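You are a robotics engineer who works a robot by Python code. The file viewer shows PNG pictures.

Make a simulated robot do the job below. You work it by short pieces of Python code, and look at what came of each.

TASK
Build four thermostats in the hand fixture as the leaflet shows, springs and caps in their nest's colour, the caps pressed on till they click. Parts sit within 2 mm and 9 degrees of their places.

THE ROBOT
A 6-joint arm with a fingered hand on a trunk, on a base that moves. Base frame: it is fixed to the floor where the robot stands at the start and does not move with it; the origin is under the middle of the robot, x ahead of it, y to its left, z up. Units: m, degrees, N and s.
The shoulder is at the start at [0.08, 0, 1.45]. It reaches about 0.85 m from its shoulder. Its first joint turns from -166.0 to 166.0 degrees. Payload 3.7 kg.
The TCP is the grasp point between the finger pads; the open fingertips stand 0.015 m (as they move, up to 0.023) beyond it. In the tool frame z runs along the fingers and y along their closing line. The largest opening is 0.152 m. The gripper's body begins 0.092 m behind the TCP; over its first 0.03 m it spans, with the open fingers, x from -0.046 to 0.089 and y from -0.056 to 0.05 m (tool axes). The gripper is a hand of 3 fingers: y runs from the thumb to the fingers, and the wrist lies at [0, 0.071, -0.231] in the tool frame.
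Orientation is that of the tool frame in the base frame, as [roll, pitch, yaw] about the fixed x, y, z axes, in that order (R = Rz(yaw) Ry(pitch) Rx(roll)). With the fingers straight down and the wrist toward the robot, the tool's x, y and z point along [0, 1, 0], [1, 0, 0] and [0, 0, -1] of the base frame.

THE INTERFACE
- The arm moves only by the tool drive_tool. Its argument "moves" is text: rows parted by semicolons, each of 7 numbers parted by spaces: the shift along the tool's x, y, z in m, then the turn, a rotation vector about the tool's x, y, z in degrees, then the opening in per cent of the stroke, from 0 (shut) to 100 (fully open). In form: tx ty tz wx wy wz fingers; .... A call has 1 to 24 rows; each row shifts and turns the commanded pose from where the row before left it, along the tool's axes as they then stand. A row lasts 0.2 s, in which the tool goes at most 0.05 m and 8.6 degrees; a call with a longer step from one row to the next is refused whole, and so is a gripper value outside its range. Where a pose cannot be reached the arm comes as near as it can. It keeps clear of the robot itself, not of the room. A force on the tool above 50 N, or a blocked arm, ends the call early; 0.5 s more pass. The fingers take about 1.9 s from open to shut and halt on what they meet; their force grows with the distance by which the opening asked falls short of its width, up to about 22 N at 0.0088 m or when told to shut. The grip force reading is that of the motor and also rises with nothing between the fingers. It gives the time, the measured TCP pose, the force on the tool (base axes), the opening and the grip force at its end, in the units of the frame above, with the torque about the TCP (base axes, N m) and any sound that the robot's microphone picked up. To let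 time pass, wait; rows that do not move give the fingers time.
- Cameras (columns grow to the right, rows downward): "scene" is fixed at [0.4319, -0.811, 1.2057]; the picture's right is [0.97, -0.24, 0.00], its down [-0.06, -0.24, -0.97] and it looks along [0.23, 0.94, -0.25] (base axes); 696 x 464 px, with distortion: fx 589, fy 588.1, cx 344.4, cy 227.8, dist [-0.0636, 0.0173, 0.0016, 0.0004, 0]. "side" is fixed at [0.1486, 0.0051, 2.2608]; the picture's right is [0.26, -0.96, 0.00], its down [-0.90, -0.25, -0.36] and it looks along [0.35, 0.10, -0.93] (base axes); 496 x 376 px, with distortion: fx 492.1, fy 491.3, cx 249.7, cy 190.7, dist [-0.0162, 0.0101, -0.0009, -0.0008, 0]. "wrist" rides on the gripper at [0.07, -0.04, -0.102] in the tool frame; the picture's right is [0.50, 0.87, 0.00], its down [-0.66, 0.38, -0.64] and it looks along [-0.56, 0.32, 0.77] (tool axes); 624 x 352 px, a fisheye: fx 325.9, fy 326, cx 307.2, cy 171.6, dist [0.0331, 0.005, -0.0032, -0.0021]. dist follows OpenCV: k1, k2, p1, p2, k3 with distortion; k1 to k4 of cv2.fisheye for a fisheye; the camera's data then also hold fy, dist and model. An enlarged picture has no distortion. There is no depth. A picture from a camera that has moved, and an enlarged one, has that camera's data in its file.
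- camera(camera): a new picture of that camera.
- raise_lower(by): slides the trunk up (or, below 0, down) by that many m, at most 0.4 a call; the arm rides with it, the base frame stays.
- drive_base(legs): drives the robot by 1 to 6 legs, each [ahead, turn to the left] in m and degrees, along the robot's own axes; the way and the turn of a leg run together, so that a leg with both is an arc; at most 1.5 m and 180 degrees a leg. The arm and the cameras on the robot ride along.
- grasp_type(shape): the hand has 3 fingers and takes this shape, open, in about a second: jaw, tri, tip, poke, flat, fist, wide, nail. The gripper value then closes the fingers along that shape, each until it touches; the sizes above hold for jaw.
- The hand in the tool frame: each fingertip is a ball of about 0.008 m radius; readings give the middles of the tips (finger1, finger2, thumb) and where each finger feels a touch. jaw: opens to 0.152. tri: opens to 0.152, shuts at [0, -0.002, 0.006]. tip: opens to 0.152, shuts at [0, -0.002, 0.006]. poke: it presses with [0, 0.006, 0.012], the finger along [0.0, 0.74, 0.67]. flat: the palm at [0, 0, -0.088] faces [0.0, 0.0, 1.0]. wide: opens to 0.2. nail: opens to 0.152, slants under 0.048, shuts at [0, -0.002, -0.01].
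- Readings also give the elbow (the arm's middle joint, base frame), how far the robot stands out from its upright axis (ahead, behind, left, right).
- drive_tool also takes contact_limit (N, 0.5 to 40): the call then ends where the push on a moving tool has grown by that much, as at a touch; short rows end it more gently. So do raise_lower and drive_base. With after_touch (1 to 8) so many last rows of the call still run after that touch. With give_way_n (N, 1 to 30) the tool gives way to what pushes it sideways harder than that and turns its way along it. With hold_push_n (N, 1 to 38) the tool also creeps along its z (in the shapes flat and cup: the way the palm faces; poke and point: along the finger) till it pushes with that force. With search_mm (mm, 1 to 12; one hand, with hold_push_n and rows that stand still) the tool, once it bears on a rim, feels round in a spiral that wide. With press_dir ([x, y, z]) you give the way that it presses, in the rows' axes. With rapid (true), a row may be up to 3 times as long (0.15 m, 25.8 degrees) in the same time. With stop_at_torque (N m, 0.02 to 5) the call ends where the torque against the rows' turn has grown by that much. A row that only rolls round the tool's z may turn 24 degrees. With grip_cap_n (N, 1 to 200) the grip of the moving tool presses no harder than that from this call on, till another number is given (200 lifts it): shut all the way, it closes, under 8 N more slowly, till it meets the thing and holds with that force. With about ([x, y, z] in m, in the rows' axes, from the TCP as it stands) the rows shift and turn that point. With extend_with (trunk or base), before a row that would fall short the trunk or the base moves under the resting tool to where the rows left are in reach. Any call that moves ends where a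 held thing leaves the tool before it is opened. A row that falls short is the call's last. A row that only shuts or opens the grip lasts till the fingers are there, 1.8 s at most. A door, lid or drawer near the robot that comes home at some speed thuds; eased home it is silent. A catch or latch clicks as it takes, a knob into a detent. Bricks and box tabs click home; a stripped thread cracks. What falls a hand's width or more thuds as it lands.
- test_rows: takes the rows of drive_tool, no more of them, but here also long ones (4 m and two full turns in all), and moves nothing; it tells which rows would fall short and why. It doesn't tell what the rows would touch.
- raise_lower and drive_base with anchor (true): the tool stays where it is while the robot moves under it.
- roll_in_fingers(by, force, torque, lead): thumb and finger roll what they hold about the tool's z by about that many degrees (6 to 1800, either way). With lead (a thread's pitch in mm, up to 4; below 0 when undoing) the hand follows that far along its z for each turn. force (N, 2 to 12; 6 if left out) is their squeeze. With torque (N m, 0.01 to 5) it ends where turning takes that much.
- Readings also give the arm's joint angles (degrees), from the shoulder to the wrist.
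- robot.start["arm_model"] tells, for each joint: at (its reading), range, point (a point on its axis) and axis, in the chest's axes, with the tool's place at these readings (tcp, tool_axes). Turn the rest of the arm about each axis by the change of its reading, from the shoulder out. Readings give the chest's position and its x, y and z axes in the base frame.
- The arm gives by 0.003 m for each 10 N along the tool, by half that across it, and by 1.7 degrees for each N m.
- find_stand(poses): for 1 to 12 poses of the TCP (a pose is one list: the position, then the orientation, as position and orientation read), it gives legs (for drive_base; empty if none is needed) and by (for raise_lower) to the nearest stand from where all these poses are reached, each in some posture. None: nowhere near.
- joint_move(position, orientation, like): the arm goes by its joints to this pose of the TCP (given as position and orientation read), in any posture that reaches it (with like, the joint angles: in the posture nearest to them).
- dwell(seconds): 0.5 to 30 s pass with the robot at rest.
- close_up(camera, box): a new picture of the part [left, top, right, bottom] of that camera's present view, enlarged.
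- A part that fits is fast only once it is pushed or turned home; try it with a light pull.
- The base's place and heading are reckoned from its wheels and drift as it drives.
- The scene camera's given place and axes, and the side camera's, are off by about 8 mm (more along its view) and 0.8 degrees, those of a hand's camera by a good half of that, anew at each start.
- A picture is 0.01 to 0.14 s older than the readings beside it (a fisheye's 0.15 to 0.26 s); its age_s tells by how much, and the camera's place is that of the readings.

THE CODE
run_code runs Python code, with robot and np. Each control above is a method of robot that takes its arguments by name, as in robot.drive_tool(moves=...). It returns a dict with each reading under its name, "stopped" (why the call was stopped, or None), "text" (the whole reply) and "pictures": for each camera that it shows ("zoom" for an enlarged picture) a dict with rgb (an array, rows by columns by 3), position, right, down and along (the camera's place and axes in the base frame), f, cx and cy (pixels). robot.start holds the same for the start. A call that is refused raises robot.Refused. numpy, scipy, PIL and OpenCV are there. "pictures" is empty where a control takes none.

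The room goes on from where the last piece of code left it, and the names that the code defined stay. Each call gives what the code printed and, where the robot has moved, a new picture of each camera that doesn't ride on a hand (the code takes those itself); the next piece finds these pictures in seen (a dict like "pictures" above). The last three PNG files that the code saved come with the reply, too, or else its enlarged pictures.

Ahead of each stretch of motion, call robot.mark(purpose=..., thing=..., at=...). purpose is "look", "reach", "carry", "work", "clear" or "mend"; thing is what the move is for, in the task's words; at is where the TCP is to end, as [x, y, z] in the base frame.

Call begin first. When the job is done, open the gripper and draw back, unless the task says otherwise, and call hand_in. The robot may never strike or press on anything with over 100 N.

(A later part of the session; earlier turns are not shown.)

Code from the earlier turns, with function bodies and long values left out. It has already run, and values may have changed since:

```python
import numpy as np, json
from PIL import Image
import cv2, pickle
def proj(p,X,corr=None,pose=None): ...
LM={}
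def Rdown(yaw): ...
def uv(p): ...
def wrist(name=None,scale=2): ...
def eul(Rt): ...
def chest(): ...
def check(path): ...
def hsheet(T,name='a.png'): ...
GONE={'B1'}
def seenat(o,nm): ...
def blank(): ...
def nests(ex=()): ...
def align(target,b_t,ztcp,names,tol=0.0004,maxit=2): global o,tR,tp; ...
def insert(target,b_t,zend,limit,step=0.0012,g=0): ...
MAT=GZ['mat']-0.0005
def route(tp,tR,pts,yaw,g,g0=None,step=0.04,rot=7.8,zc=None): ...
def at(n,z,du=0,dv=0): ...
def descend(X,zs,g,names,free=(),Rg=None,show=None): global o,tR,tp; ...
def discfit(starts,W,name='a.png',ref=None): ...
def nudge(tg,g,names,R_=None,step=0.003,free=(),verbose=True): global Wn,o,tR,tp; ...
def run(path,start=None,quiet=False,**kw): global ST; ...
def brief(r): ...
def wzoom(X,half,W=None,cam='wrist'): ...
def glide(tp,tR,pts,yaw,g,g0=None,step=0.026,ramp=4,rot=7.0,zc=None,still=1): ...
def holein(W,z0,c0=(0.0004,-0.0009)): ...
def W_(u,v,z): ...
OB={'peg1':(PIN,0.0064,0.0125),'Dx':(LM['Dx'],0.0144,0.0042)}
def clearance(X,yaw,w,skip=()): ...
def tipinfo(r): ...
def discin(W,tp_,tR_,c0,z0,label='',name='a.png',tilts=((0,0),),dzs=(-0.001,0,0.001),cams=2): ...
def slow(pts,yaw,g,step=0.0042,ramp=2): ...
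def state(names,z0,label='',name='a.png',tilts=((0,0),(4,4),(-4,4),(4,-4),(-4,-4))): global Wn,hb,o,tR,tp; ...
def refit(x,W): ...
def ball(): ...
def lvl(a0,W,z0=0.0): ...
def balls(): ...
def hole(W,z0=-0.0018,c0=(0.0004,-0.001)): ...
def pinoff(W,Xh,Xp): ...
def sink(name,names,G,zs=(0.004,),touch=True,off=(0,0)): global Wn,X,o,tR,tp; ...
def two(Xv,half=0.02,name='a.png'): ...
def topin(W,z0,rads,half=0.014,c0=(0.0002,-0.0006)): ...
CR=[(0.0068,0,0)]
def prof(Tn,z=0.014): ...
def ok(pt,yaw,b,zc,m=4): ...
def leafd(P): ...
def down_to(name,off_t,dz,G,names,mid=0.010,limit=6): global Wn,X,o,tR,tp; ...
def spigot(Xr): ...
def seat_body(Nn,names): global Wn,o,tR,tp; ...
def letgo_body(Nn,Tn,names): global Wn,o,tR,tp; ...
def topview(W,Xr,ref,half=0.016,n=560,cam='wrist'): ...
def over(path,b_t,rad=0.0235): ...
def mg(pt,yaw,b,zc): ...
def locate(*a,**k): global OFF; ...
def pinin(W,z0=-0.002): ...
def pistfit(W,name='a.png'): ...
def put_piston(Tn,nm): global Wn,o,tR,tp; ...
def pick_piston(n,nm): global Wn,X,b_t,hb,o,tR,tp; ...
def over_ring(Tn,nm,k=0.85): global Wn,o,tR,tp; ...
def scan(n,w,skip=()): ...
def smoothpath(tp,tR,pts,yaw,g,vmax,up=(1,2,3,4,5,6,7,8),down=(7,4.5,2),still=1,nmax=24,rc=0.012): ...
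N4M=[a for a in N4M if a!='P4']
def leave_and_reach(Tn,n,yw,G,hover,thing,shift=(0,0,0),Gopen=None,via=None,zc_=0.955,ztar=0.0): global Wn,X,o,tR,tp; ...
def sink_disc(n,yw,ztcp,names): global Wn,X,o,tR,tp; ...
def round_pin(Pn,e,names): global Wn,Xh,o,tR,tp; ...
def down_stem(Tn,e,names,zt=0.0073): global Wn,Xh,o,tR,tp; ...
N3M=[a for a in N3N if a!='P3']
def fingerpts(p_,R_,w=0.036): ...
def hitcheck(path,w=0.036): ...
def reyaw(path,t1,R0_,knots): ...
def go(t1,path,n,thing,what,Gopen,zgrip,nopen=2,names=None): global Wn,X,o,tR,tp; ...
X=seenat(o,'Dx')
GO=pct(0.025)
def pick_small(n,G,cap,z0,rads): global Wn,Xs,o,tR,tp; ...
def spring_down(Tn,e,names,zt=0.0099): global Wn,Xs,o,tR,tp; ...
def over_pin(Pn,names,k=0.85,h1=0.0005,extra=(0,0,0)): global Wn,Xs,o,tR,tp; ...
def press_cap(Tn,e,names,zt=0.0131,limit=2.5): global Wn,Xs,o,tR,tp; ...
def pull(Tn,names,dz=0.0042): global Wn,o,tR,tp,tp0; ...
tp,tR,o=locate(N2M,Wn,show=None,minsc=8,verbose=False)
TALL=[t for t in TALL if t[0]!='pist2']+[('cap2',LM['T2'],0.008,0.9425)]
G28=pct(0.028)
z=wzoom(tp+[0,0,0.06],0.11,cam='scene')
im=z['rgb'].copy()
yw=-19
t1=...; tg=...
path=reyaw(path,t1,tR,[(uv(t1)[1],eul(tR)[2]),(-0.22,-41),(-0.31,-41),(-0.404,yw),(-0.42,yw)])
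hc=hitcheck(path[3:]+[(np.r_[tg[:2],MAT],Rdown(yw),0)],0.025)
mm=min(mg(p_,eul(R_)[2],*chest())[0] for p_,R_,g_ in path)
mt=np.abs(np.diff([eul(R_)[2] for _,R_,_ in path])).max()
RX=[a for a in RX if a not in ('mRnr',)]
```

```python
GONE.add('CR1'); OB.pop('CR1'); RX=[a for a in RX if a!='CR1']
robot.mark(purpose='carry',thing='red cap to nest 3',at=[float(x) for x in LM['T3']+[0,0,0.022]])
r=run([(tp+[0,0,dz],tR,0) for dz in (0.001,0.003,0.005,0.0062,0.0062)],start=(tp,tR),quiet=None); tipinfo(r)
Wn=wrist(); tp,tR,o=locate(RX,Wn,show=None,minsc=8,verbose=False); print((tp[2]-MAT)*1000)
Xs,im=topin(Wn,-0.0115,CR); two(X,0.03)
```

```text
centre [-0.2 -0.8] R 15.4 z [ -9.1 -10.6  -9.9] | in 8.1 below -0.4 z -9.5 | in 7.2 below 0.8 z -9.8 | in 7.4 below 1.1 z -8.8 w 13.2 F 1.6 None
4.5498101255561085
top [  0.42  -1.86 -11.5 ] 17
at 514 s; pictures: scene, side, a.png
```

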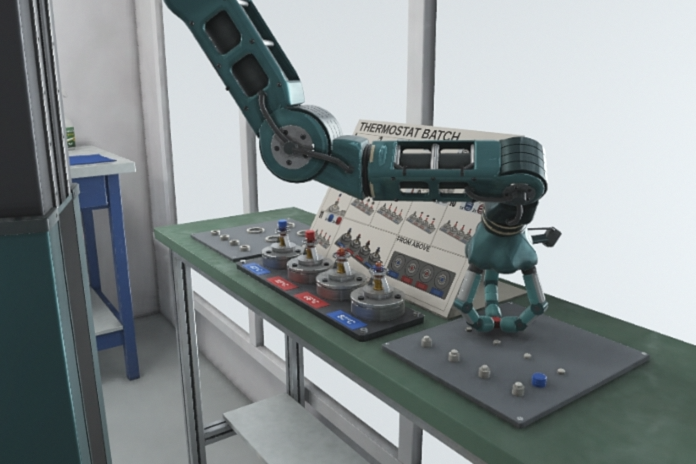

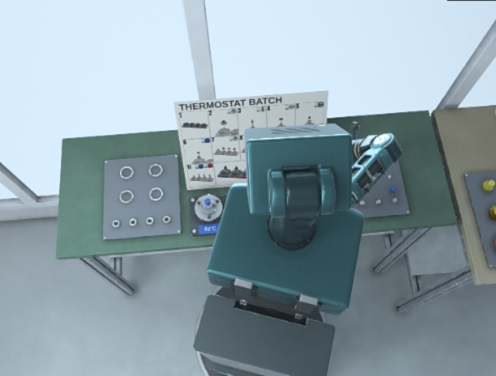

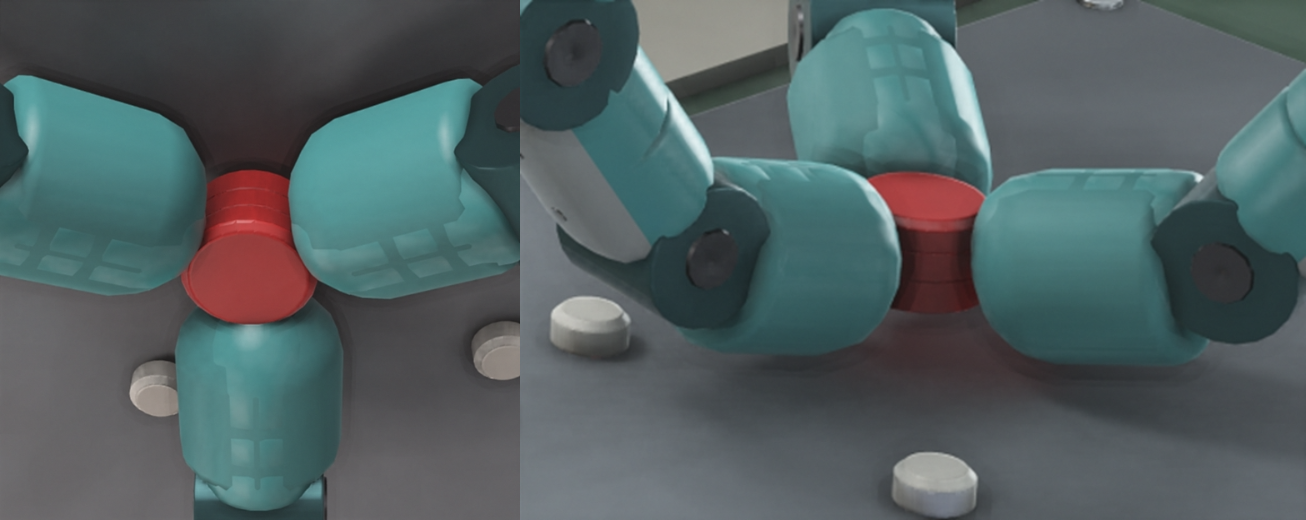

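```python
b_t=np.array([0.0,-0.0015,-0.0008]); yw=-38
tg=LM['P3']+[0,0,0.005]-Rdown(yw)@b_t
path,bad=smoothpath(tp,tR,[tp+[0,0,0.016],W_(0.695,-0.408,0.905),W_(0.655,-0.365,0.932),W_(0.644,-0.305,0.952),W_(0.642,-0.22,0.952),np.r_[tg[:2],0.948]+[0.002,-0.006,0],tg],yw,0,22,up=(2,4,8,13,18),down=(17,10,4,1.5),still=1,rc=0.016)
path=reyaw(path,tp,tR,[(-0.42,eul(tR)[2]),(-0.403,eul(tR)[2]),(-0.32,-41),(-0.24,-41),(-0.17,yw),(-0.16,yw)]); hc=hitcheck(path,0.014); print(hc,len(path))
mm=min(mg(p_,eul(R_)[2],*chest())[0] for p_,R_,g_ in path)
assert not check(path) and len(path)<=24 and hc.get('leaf',99)>12 and hc['pist4']>8 and mm>=4
r=run(path,start=(tp,tR),quiet=None); tipinfo(r)
Wn=wrist(); tp,tR,o=locate(N3M,Wn,show=None,minsc=8)
Xs,im=topin(Wn,-0.011,CR); two(LM['P3']+[0,0,0.003],0.016); print('cap-pin',(tp+tR@b_t-LM['P3'])*1000); Image.fromarray(im).save('b.png')
```

```text
rows 22 L 331 vmax 21.3 []
margin 4 max turn 5.0 []
{'leaf': 19, 'pist3': 7, 'pist4': 13, 'disc3': 17, 'disc4': 26} 22
centre [-0.2 -0.8] R 15.4 z [ -9.1 -10.6  -9.9] | in 6.4 below -0.3 z -9.4 | in 8.6 below 0.8 z -9.8 | in 7.1 below 0.4 z -9.5 w 13.2 F 1.9 None
tool [0.6567 0.0692 0.9423] [-179.84   -0.27  -38.08] vs reading [-0.7  0.6  0.4] resid {'n2a': (-0.0, 0.0), 'n3b': (-0.0, -0.0), 'n3c': (-0.1, -0.0), 'n4a': (-0.2, 0.0), 'n4c': (0.1, -0.0), 'FRn': (0.1, 0.1), 'mRnl': (-0.0, -0.0), 'H3': (0.1, -0.1)}
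top [  0.19  -1.83 -11.  ] 21
cap-pin [-0.5002 -1.7305  4.7644]
at 519 s; pictures: scene, side, a.png, b.png
```

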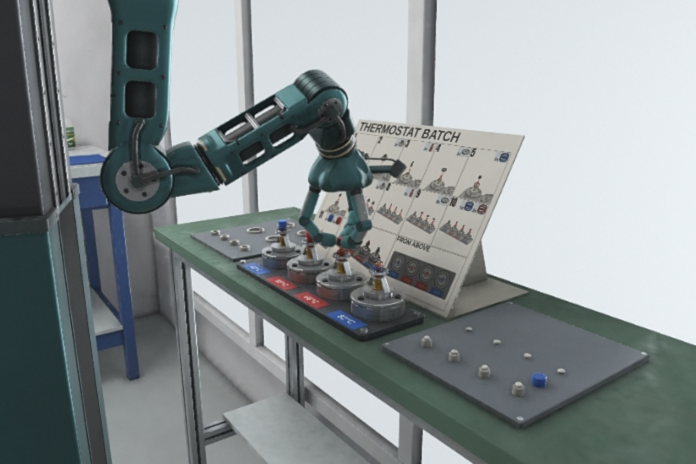

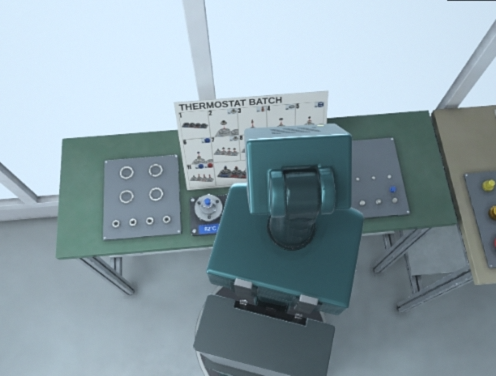

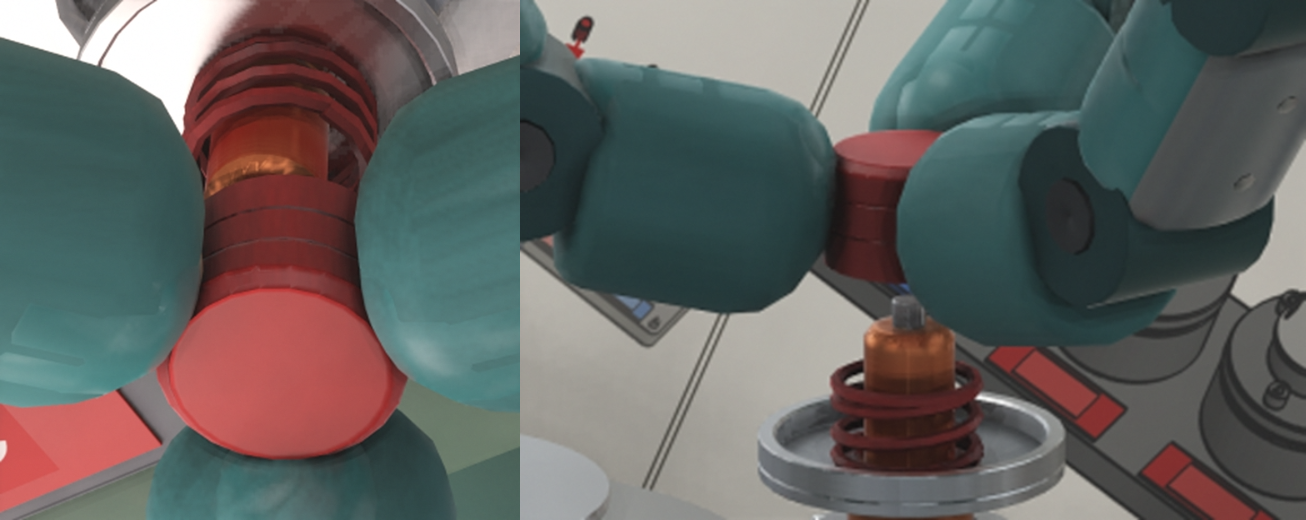

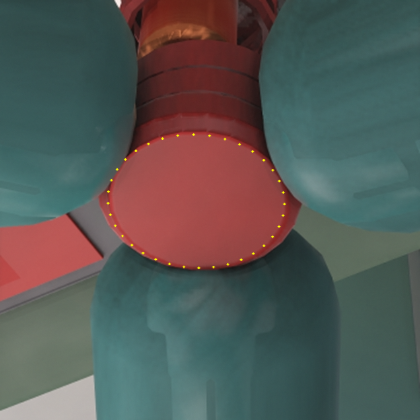

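```python
b_t=b_t+tR.T@np.array([0.0002,0.0003,0])
over_pin('P3',N3M,k=0.8)
```

```text
top [  0.84  -2.12 -11.8 ] 23
cap-pin [-0.5941 -0.0282  0.8618]
at 520 s; pictures: scene, side, a.png
```

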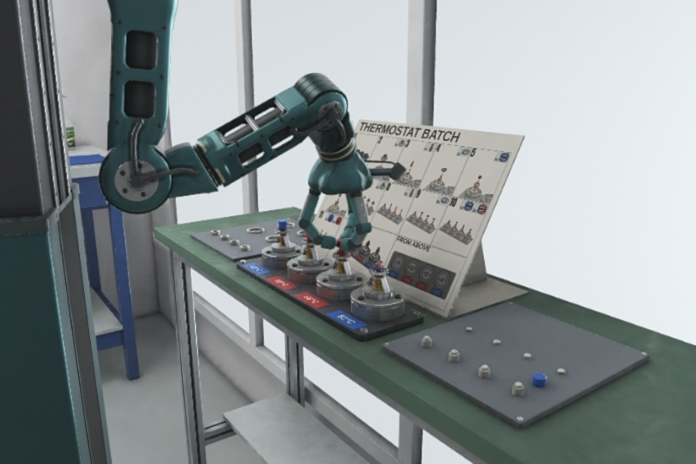

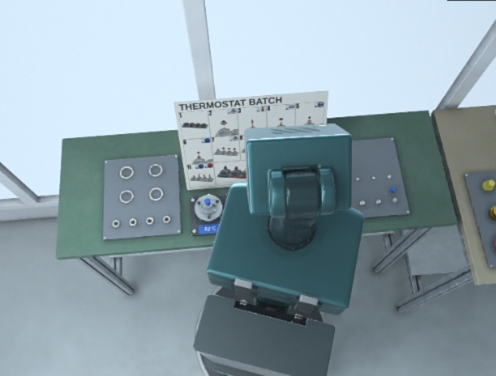

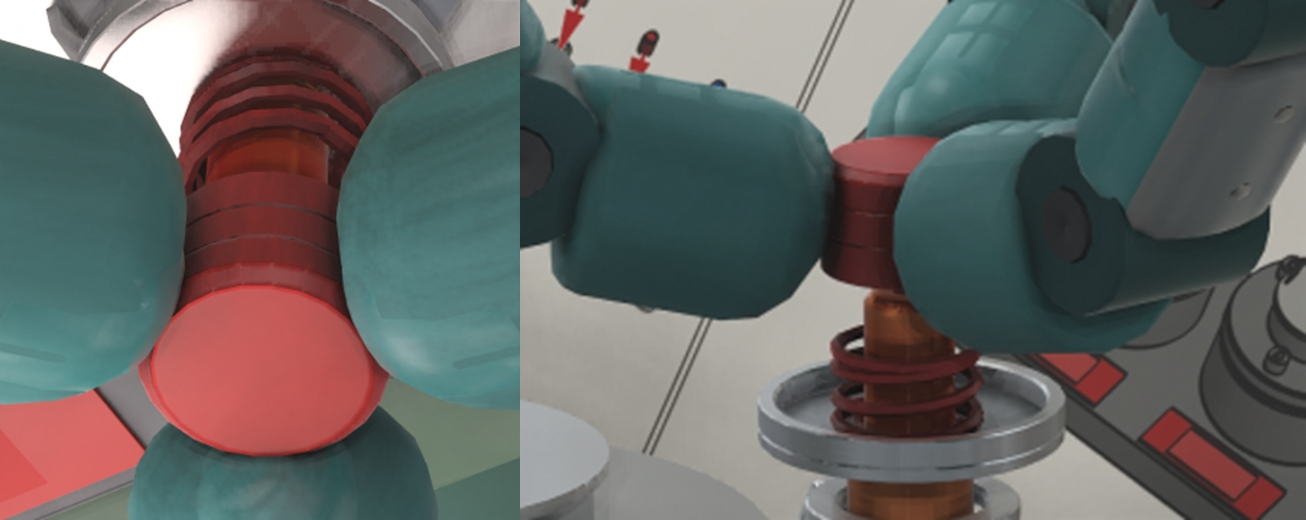

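```python
r=press_cap('T3',np.array([0.0002,0.0,0]),N3M,zt=0.0135)
```

```text
t: 522.3 | contact_force: [0.3, 0.2, 1.1] | grip_width: 0.0135 | grip_force: 1.8 | fingertips: [[0.0126, 0.0077, -0.0091], [-0.0126, 0.0076, -0.0099], [-0.0004, -0.0162, -0.0099]] | touch: [[0.0068, 0.0032, -0.0096], [-0.0056, 0.0048, -0.0097], [-0.0003, -0.0091, -0.0089]] | heard: snap | stopped in row 10: the force on the tool changed by as much as was asked; the commanded pose now lies on the row's line, as far along as the tool got
centre [ 0. -1.] R 15.3 z [-9.1 -9.9 -9.9] | in 7.3 below -0.5 z -9.6 | in 7.5 below 0.2 z -9.7 | in 7.1 below 1.0 z -8.9 w 13.5 F 1.8 stopped in row 10: the force on the tool changed by as much as was asked; the commanded pose now lies on the row's line, as far along as the tool got
top [ -0.04  -1.75 -11.8 ] 21
tcp-ring [-1.4899 -1.7187 15.5904]
at 522 s; pictures: scene, side, a.png, b.png
```

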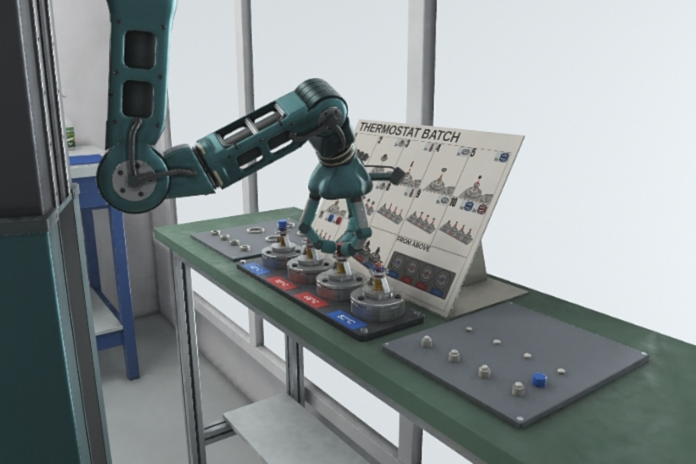

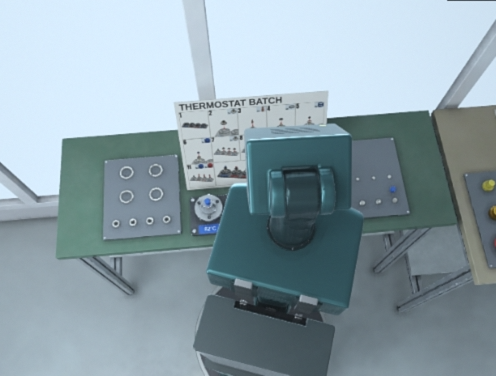

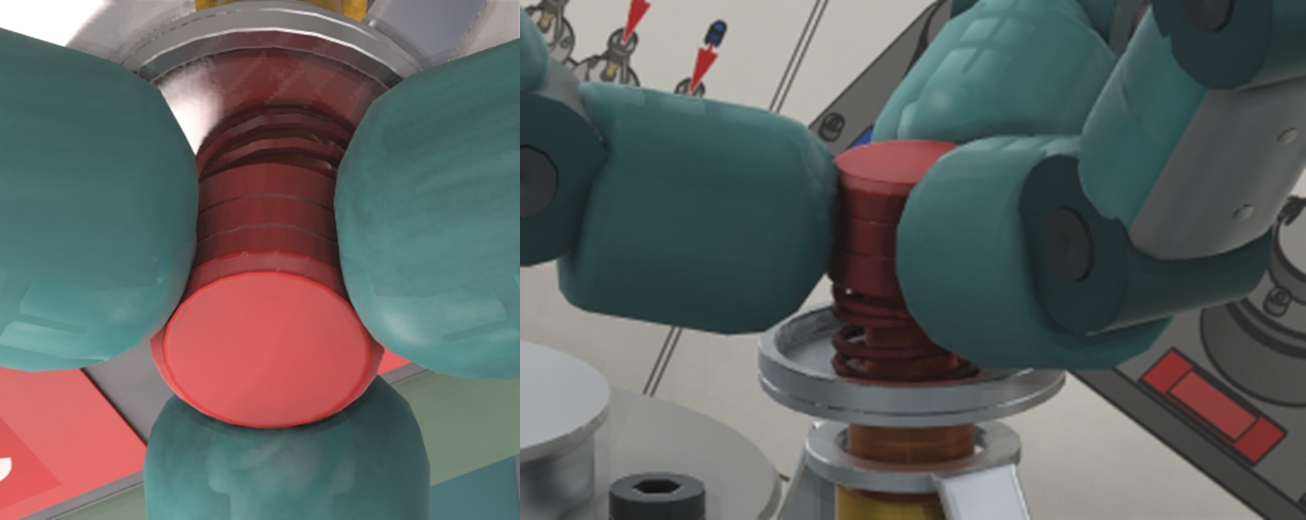

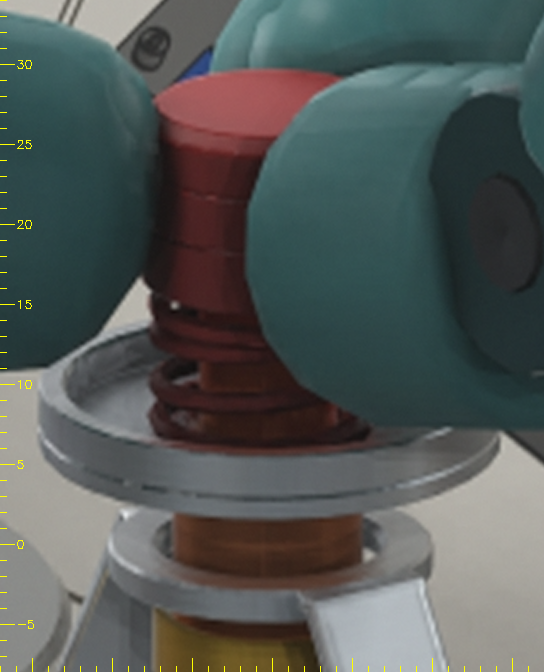

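```python
pull('T3',N3M,dz=0.0036)
```

```text
t: 523.4 | contact_force: [-0.2, -0.4, -0.6] | grip_width: 0.0134 | grip_force: 2.0 | fingertips: [[0.0126, 0.0077, -0.0091], [-0.0127, 0.0066, -0.0101], [-0.0004, -0.0162, -0.0099]] | touch: [[0.0068, 0.0029, -0.0101], [-0.0052, 0.004, -0.01], [-0.0006, -0.0086, -0.0094]]
tcp-ring [-0.7239 -1.9716 18.5085]
at 523 s; pictures: scene, side, a.png
```

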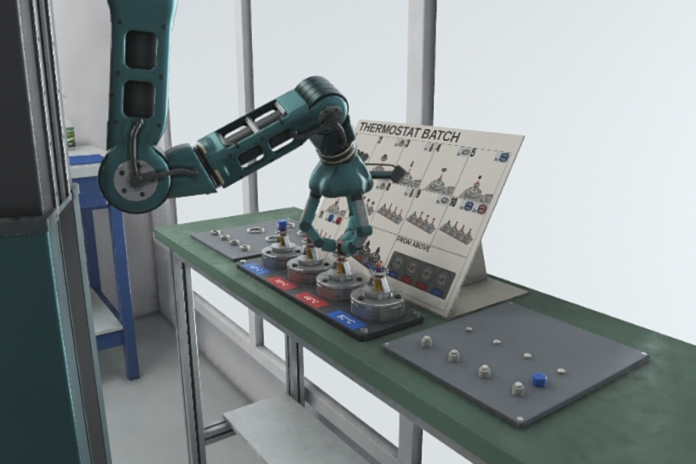

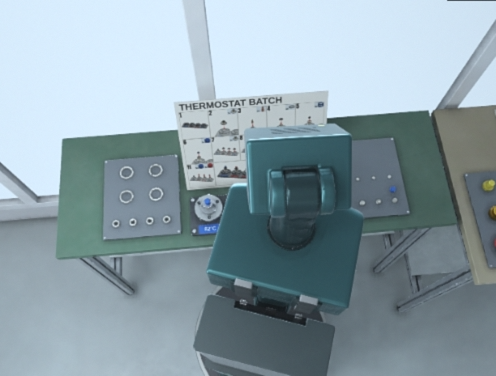

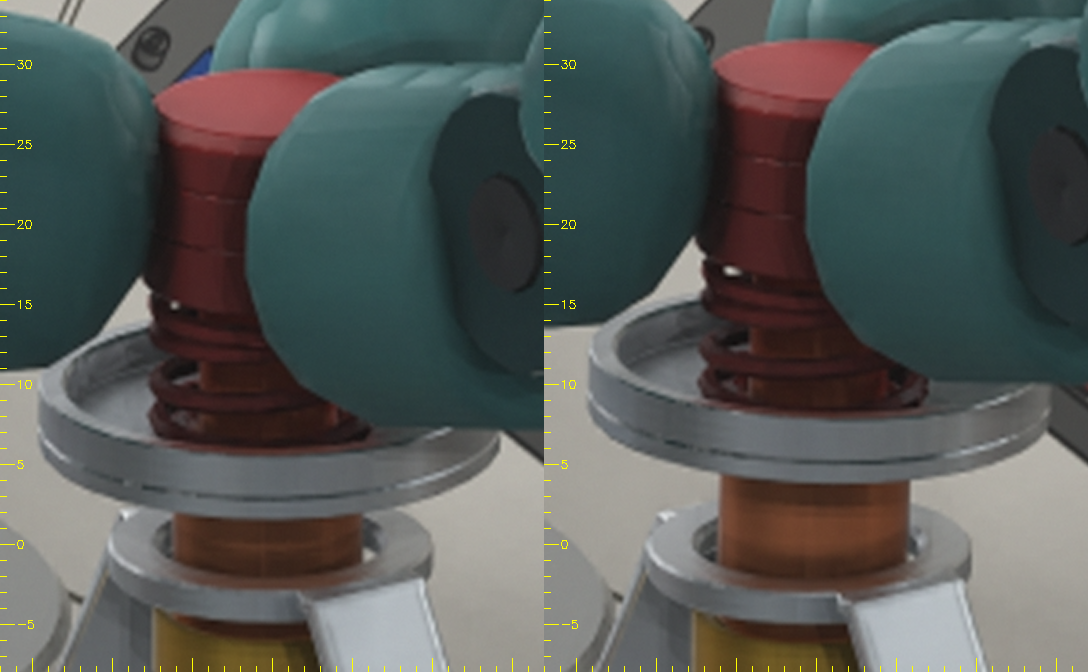

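```python
e=np.array([-0.0008,0.0005,0])
r=run([(tp+e*f-[0,0,dz],tR,0) for f,dz in ((0.6,0.0012),(1,0.0026),(1,0.0039),(1,0.0039))],start=(tp,tR),contact_limit=3)
Wn=wrist(); tp,tR,o=locate(N3M,Wn,show=None,minsc=8,verbose=False); print('tcp-ring',(tp-LM['T3'])*1000)
Image.fromarray(prof('T3')).save('a.png')
```

```text
t: 524.4 | contact_force: [-0.2, 0.5, 1.5] | grip_width: 0.0135 | grip_force: 1.8 | fingertips: [[0.0126, 0.0077, -0.0091], [-0.0127, 0.0066, -0.0101], [-0.0004, -0.0162, -0.0099]] | touch: [[0.0072, 0.0031, -0.0107], [-0.0068, 0.004, -0.0094], [0.0005, -0.0095, -0.0088]]
tcp-ring [-2.4633 -1.3958 15.5771]
at 524 s; pictures: scene, side, a.png
```

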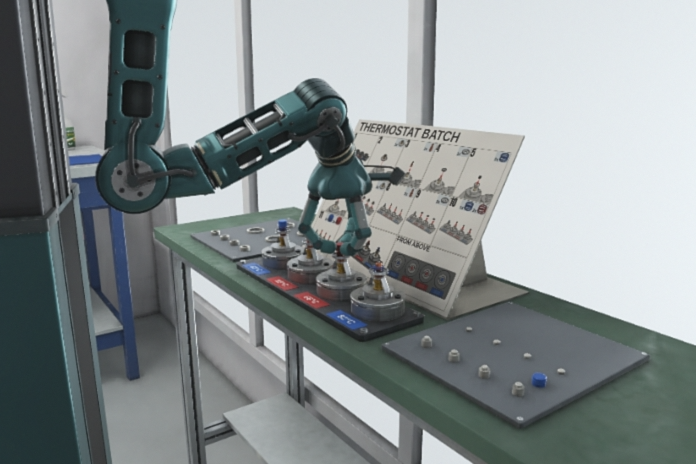

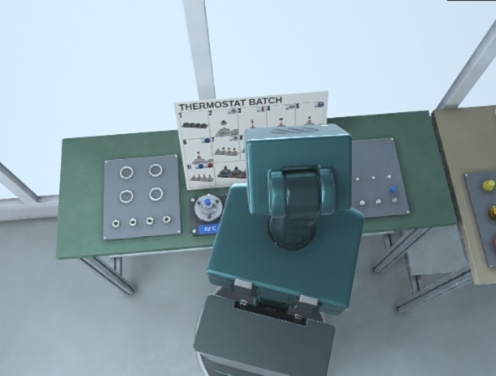

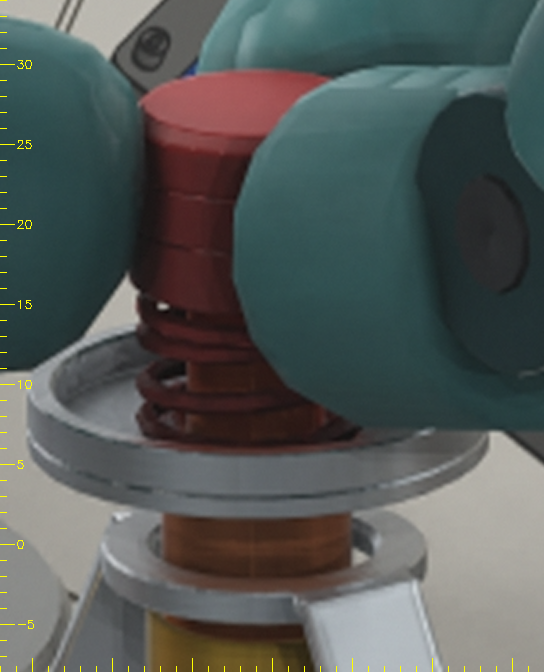

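```python
TALL=[t for t in TALL if t[0]!='pist3']+[('cap3',LM['T3'],0.008,0.9425)]
yw=-46
t1,path,bad,tg=leave_and_reach('T3','CB2',yw,GO,0.019,'cap',shift=(0.0004,0,0.0002),via=[W_(0.642,-0.28,0.956)],zc_=0.959)
path=[(p_,R_,G28 if i<4 else GO) for i,(p_,R_,g_) in enumerate(path)]
path=reyaw(path,t1,tR,[(uv(t1)[1],eul(tR)[2]),(-0.26,-44),(uv(tg)[1]+0.01,yw),(uv(tg)[1],yw)]); hc=hitcheck(path[3:]+[(np.r_[tg[:2],MAT],Rdown(yw),0)],0.025); print(hc,len(path))
assert not check(path) and len(path)<=24 and min(hc.values())>12
RX=RX+['mRnr']
go(t1,path,'CB2','blue cap','cap in nest 3',G28,MAT-0.001)
hsheet([prof('T2'),prof('T3')],'b.png'); two(X,0.06,'c.png')
```

```text
rows 21 L 422 vmax 36.7 []
margin 8 [('pist4', 13), ('disc3', 9), ('disc4', 26), ('nest2', 41), ('nest3', 41), ('nest4', 41), ('cap3', -8)] leaf 0.054
[[-0.0, -0.0, 4.0], [-0.0, -0.0, 12.0], [0.0, -1.0, 24.0], [5.0, -13.0, 28.0], [13.0, -33.0, 27.0]]
margin 8 max turn 1.7 []
{'pist4': 19, 'cap3': 17} 21
centre [ 0.8 -0.1] R 21.2 z [-10.4  -9.4 -10.2] w 26.6 F 0.1 None
[0.9, -0.9, 0.2] [179.8, 0.0, -45.9]
tool [ 0.806  -0.2673  0.8772] [179.64   0.18 -45.69] vs reading [-0.   3.2 -0.2] resid {'CB2': (-0.7, -0.3), 'mRnl': (0.1, -0.1), 'FRn': (0.1, 0.1), 'G1': (-0.1, -0.0), 'G2': (-0.1, 0.0), 'G3': (0.1, 0.1), 'G4': (-0.1, -0.1), 'mRnr': (0.1, 0.0)}
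part in tool [0.7541 3.0994 9.0355] True over mat 19.137119381691715
at 530 s; pictures: scene, side, a.png, b.png, c.png
```

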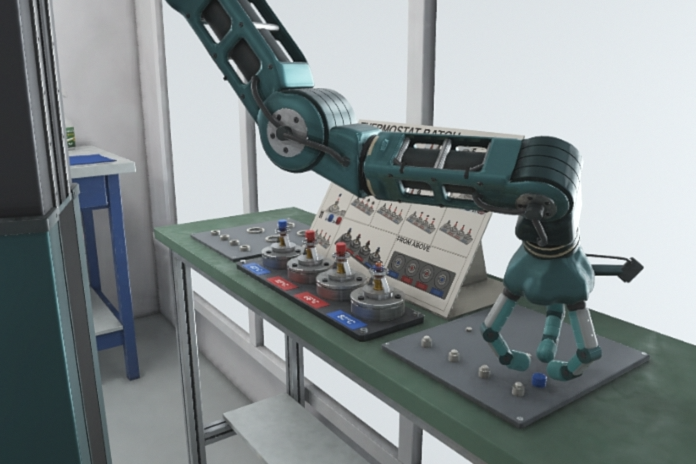

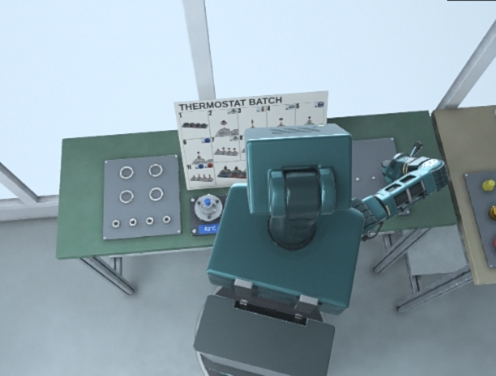

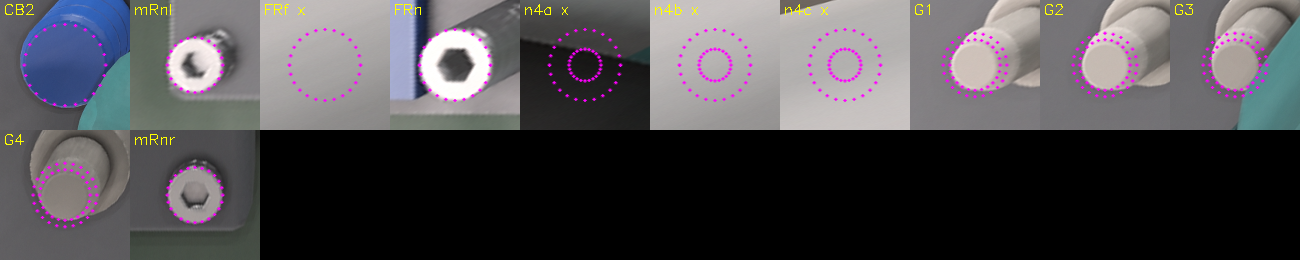

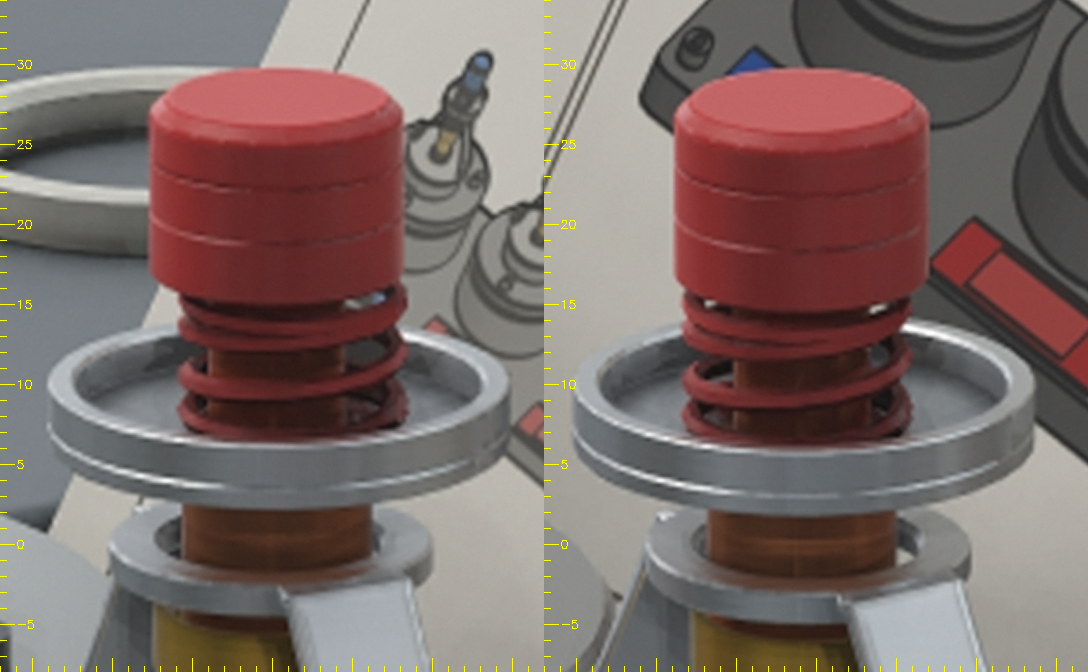

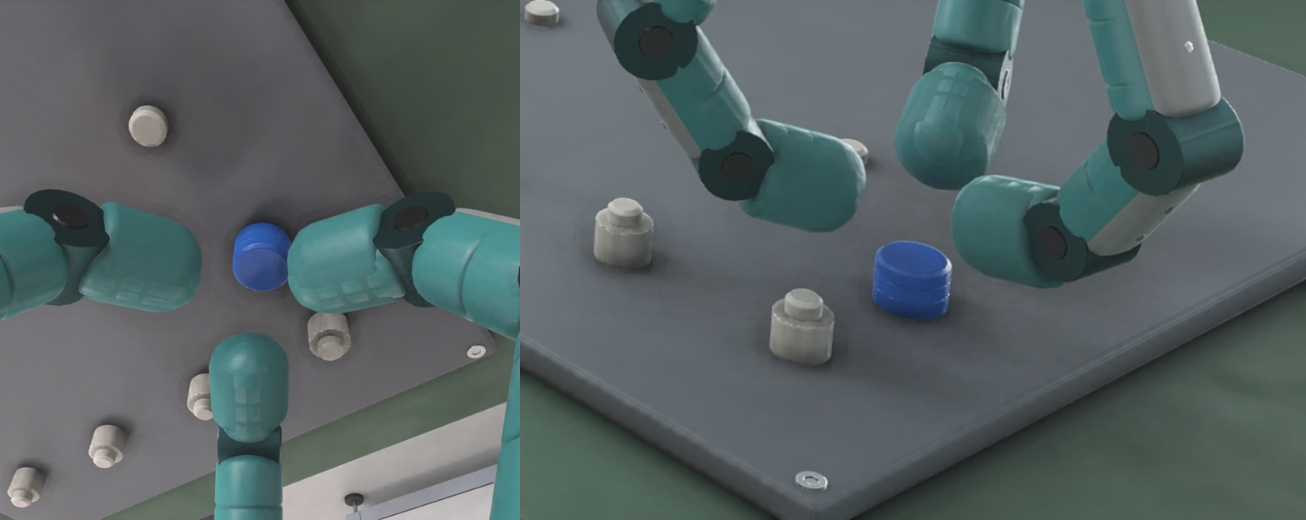

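```python
pick_small('CB2',GO,2,-0.0115,CR)
```

```text
centre-part [-0.478  -1.0746] over mat 6.0 [-0.6, -0.1, 0.3]
centre [ 0.3 -0.2] R 20.9 z [ -9.6 -10.2 -10.6] | in 1.2 below 7.1 z -2.5 | in 0.5 below 7.8 z -2.4 | in 0.3 below 8.9 z -1.7 w 25.9 F 0.2 None
centre-part [ 0.0559 -0.5064] over mat -1.2 [0.0, -0.2, 3.2]
t: 533.2 | contact_force: [1.4, 0.1, 1.4] | mean force: [0.2, -0.04, 2.58] | grip_width: 0.012 | grip_force: 2.1 | fingertips: [[0.0125, 0.0072, -0.0093], [-0.0131, 0.0059, -0.0094], [0.0008, -0.0144, -0.0097]] | touch: [[0.008, 0.0051, -0.0075], [-0.0084, 0.0041, -0.0066], [-0.0009, -0.0084, -0.0088]]
centre [ 0. -0.] R 14.4 z [-9.3 -9.4 -9.7] | in 5.0 below 1.8 z -7.5 | in 5.0 below 2.8 z -6.6 | in 6.2 below 0.9 z -8.8 w 12.0 F 2.1 None
-1.4878502715310882
top [ -0.19  -0.99 -11.5 ] 18
at 533 s; pictures: scene, side, a.png
```

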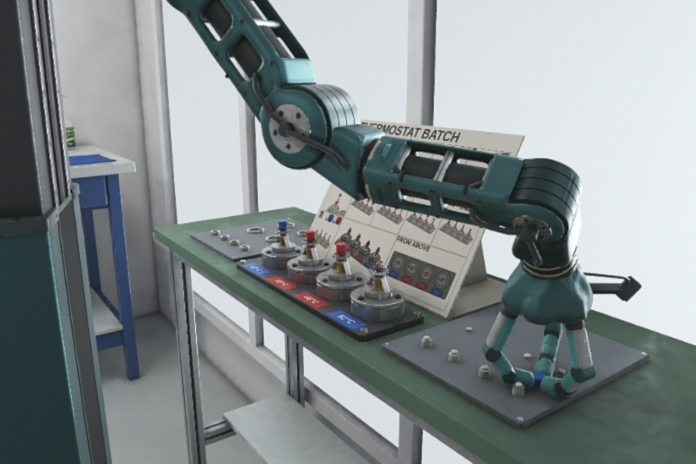

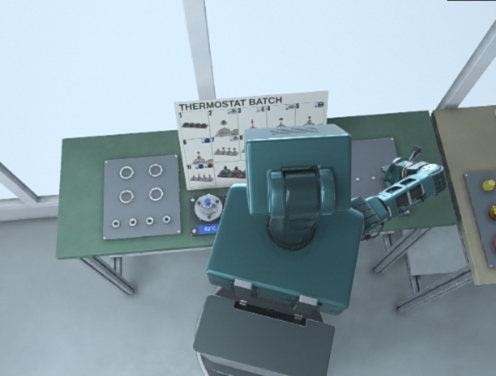

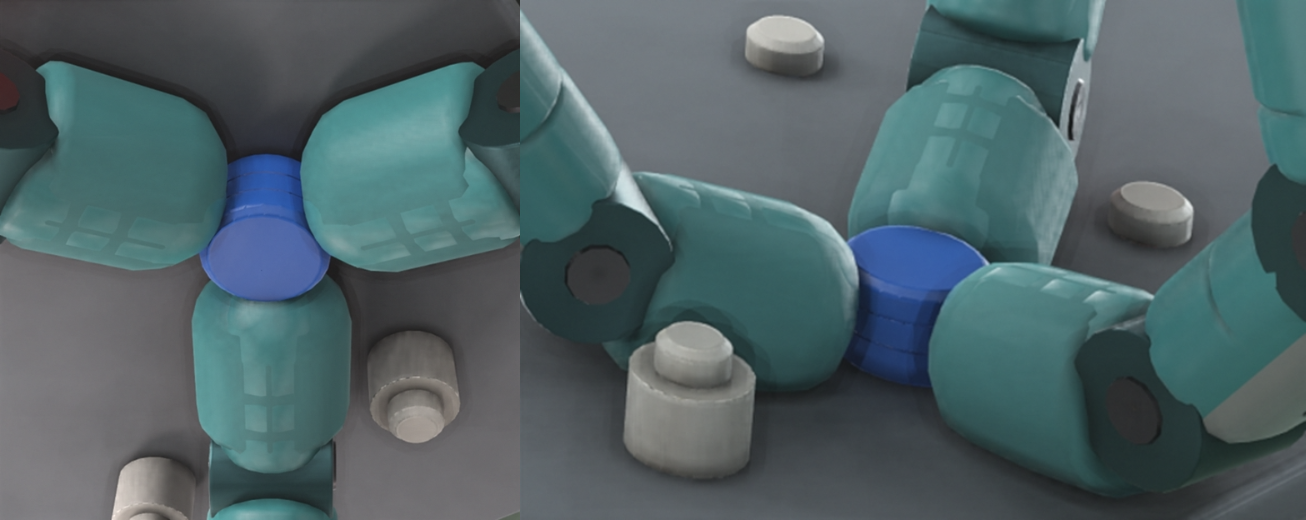

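```python
GONE.add('CB2'); OB.pop('CB2')
robot.mark(purpose='carry',thing='blue cap to nest 4',at=[float(x) for x in LM['T4']+[0,0,0.022]])
b_t=np.array([0.0,-0.0009,-0.0017]); yw=-44
tg=LM['P4']+[0,0,0.005]-Rdown(yw)@b_t
path,bad=smoothpath(tp,tR,[tp+[0,0,0.028],W_(0.652,-0.45,0.918),W_(0.644,-0.31,0.950),np.r_[tg[:2],0.947]+[0.002,-0.006,0],tg],yw,0,24,up=(1,2,4,8,13,19),down=(18,10,4,1.5),still=2,rc=0.016)
hc=hitcheck(path,0.014); print(hc,len(path),min(mg(p_,eul(R_)[2],*chest())[0] for p_,R_,g_ in path))
assert not check(path) and len(path)<=24 and hc.get('leaf',99)>12 and hc['pist4']>3
r=run(path,start=(tp,tR),quiet=None); tipinfo(r)
N4M=[a for a in N4M if a!='n3c']
Wn=wrist(); tp,tR,o=locate(N4M,Wn,show=None,minsc=8)
Xs,im=topin(Wn,-0.0118,CR); two(LM['P4']+[0,0,0.003],0.016); print('cap-pin',(tp+tR@b_t-LM['P4'])*1000); Image.fromarray(im).save('b.png')
```

```text
rows 22 L 314 vmax 23.5 []
{'pist4': 6, 'disc4': 16} 22 12
centre [-0.5 -0.6] R 15.5 z [-10.  -10.8 -10.8] | in 7.4 below 0.2 z -9.8 | in 7.9 below 1.4 z -9.4 | in 8.3 below 1.0 z -9.8 w 14.9 F 1.8 None
tool [ 0.6902 -0.0172  0.9391] [-179.89   -0.19  -44.36] vs reading [ 0.5  2.7 -1.1] resid {'n2a': (0.0, 0.0), 'n3a': (0.0, -0.1), 'n4b': (0.0, -0.0), 'n4c': (-0.1, 0.2), 'FRn': (0.2, -0.0), 'mRnl': (-0.1, -0.0)}
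top [ -0.71  -1.19 -11.8 ] 21
cap-pin [-0.7439  0.0938  2.4782]
at 538 s; pictures: scene, side, a.png, b.png
```

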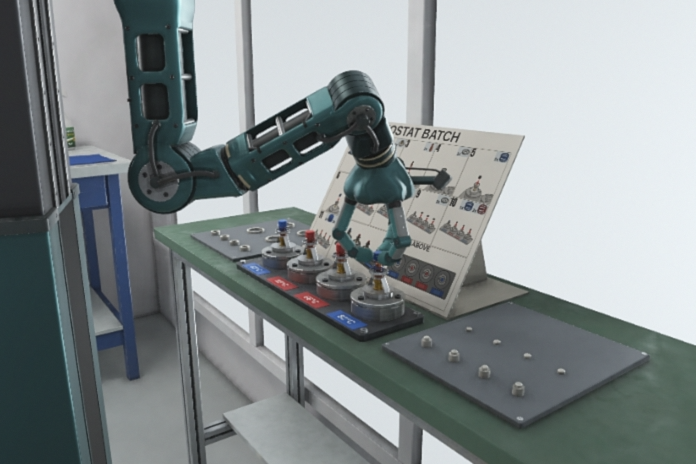

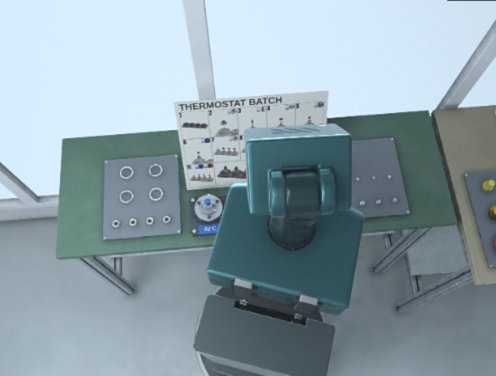

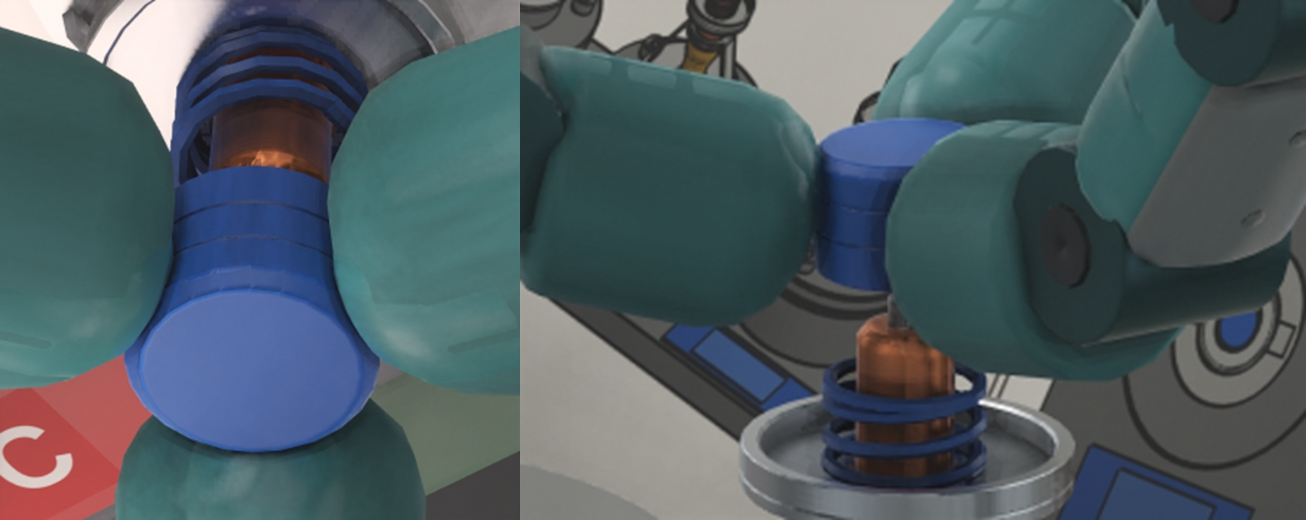

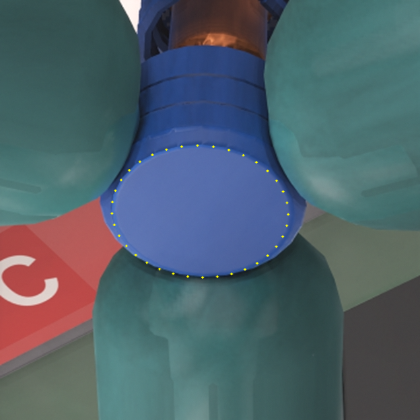

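```python
r=press_cap('T4',np.array([-0.0003,-0.0005,0]),N4M,zt=0.0121)
```

```text
t: 541.3 | contact_force: [0.5, -1.1, 1.8] | grip_width: 0.0154 | grip_force: 2.0 | fingertips: [[0.0127, 0.0073, -0.0098], [-0.0134, 0.0068, -0.0107], [0.0003, -0.0147, -0.0102]] | touch: [[0.0062, 0.0033, -0.0105], [-0.0065, 0.0035, -0.0109], [0.0006, -0.0074, -0.0105]] | heard: snap
centre [-0.2  0.1] R 14.8 z [ -9.8 -10.7 -10.2] | in 7.6 below -0.7 z -10.5 | in 7.6 below -0.2 z -10.9 | in 7.3 below -0.3 z -10.5 w 15.4 F 2.0 None
top [ -1.62  -0.74 -11.8 ] 17
tcp-ring [-0.9333 -2.4864 13.6668]
at 541 s; pictures: scene, side, a.png, b.png
```

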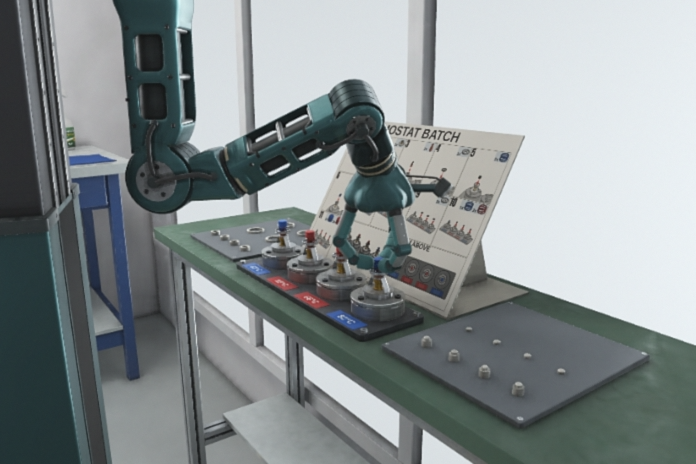

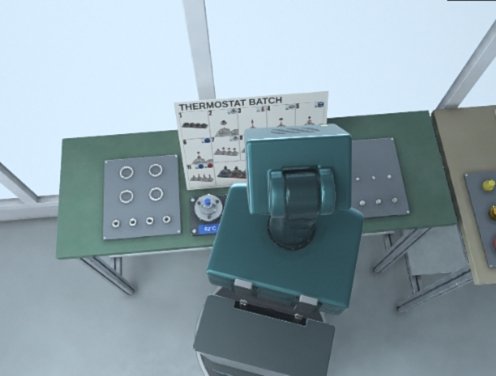

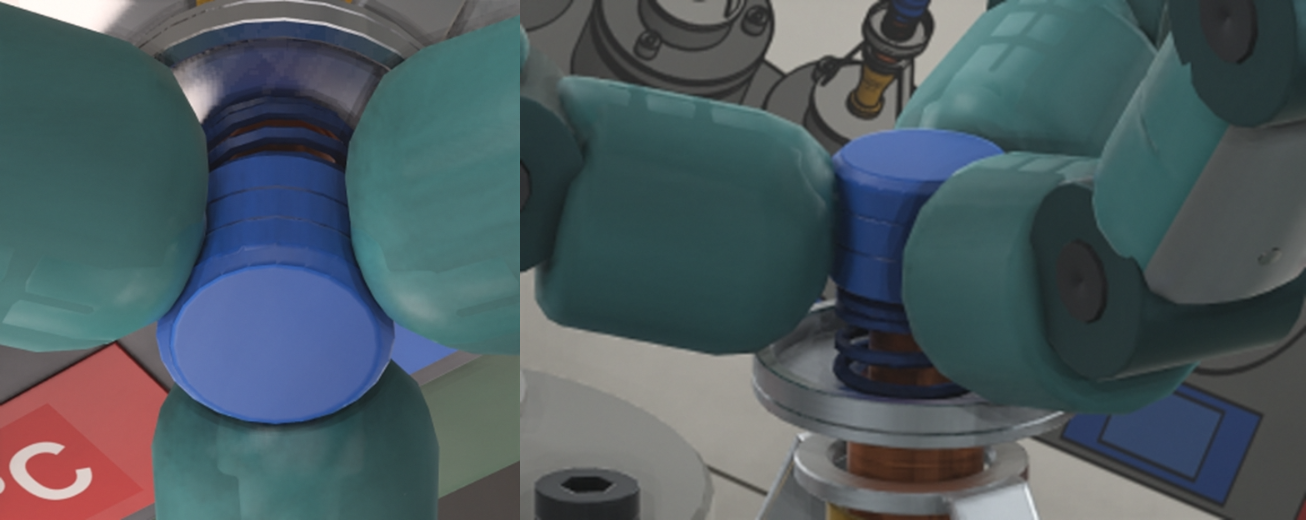

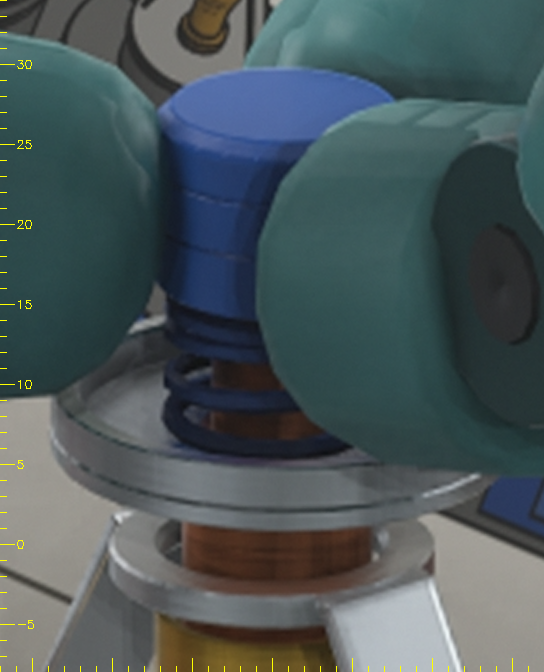

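```python
pull('T4',N4M,dz=0.0046)
```

```text
t: 542.8 | contact_force: [-0.2, 0.4, 0.7] | grip_width: 0.0155 | grip_force: 2.0 | fingertips: [[0.0131, 0.0071, -0.0114], [-0.0137, 0.0071, -0.0111], [-0.0007, -0.0153, -0.0106]] | touch: [[0.0065, 0.0029, -0.0113], [-0.0066, 0.0037, -0.0098], [0.0002, -0.0083, -0.0111]]
tcp-ring [-0.8388 -1.4098 17.1799]
at 543 s; pictures: scene, side, a.png
```

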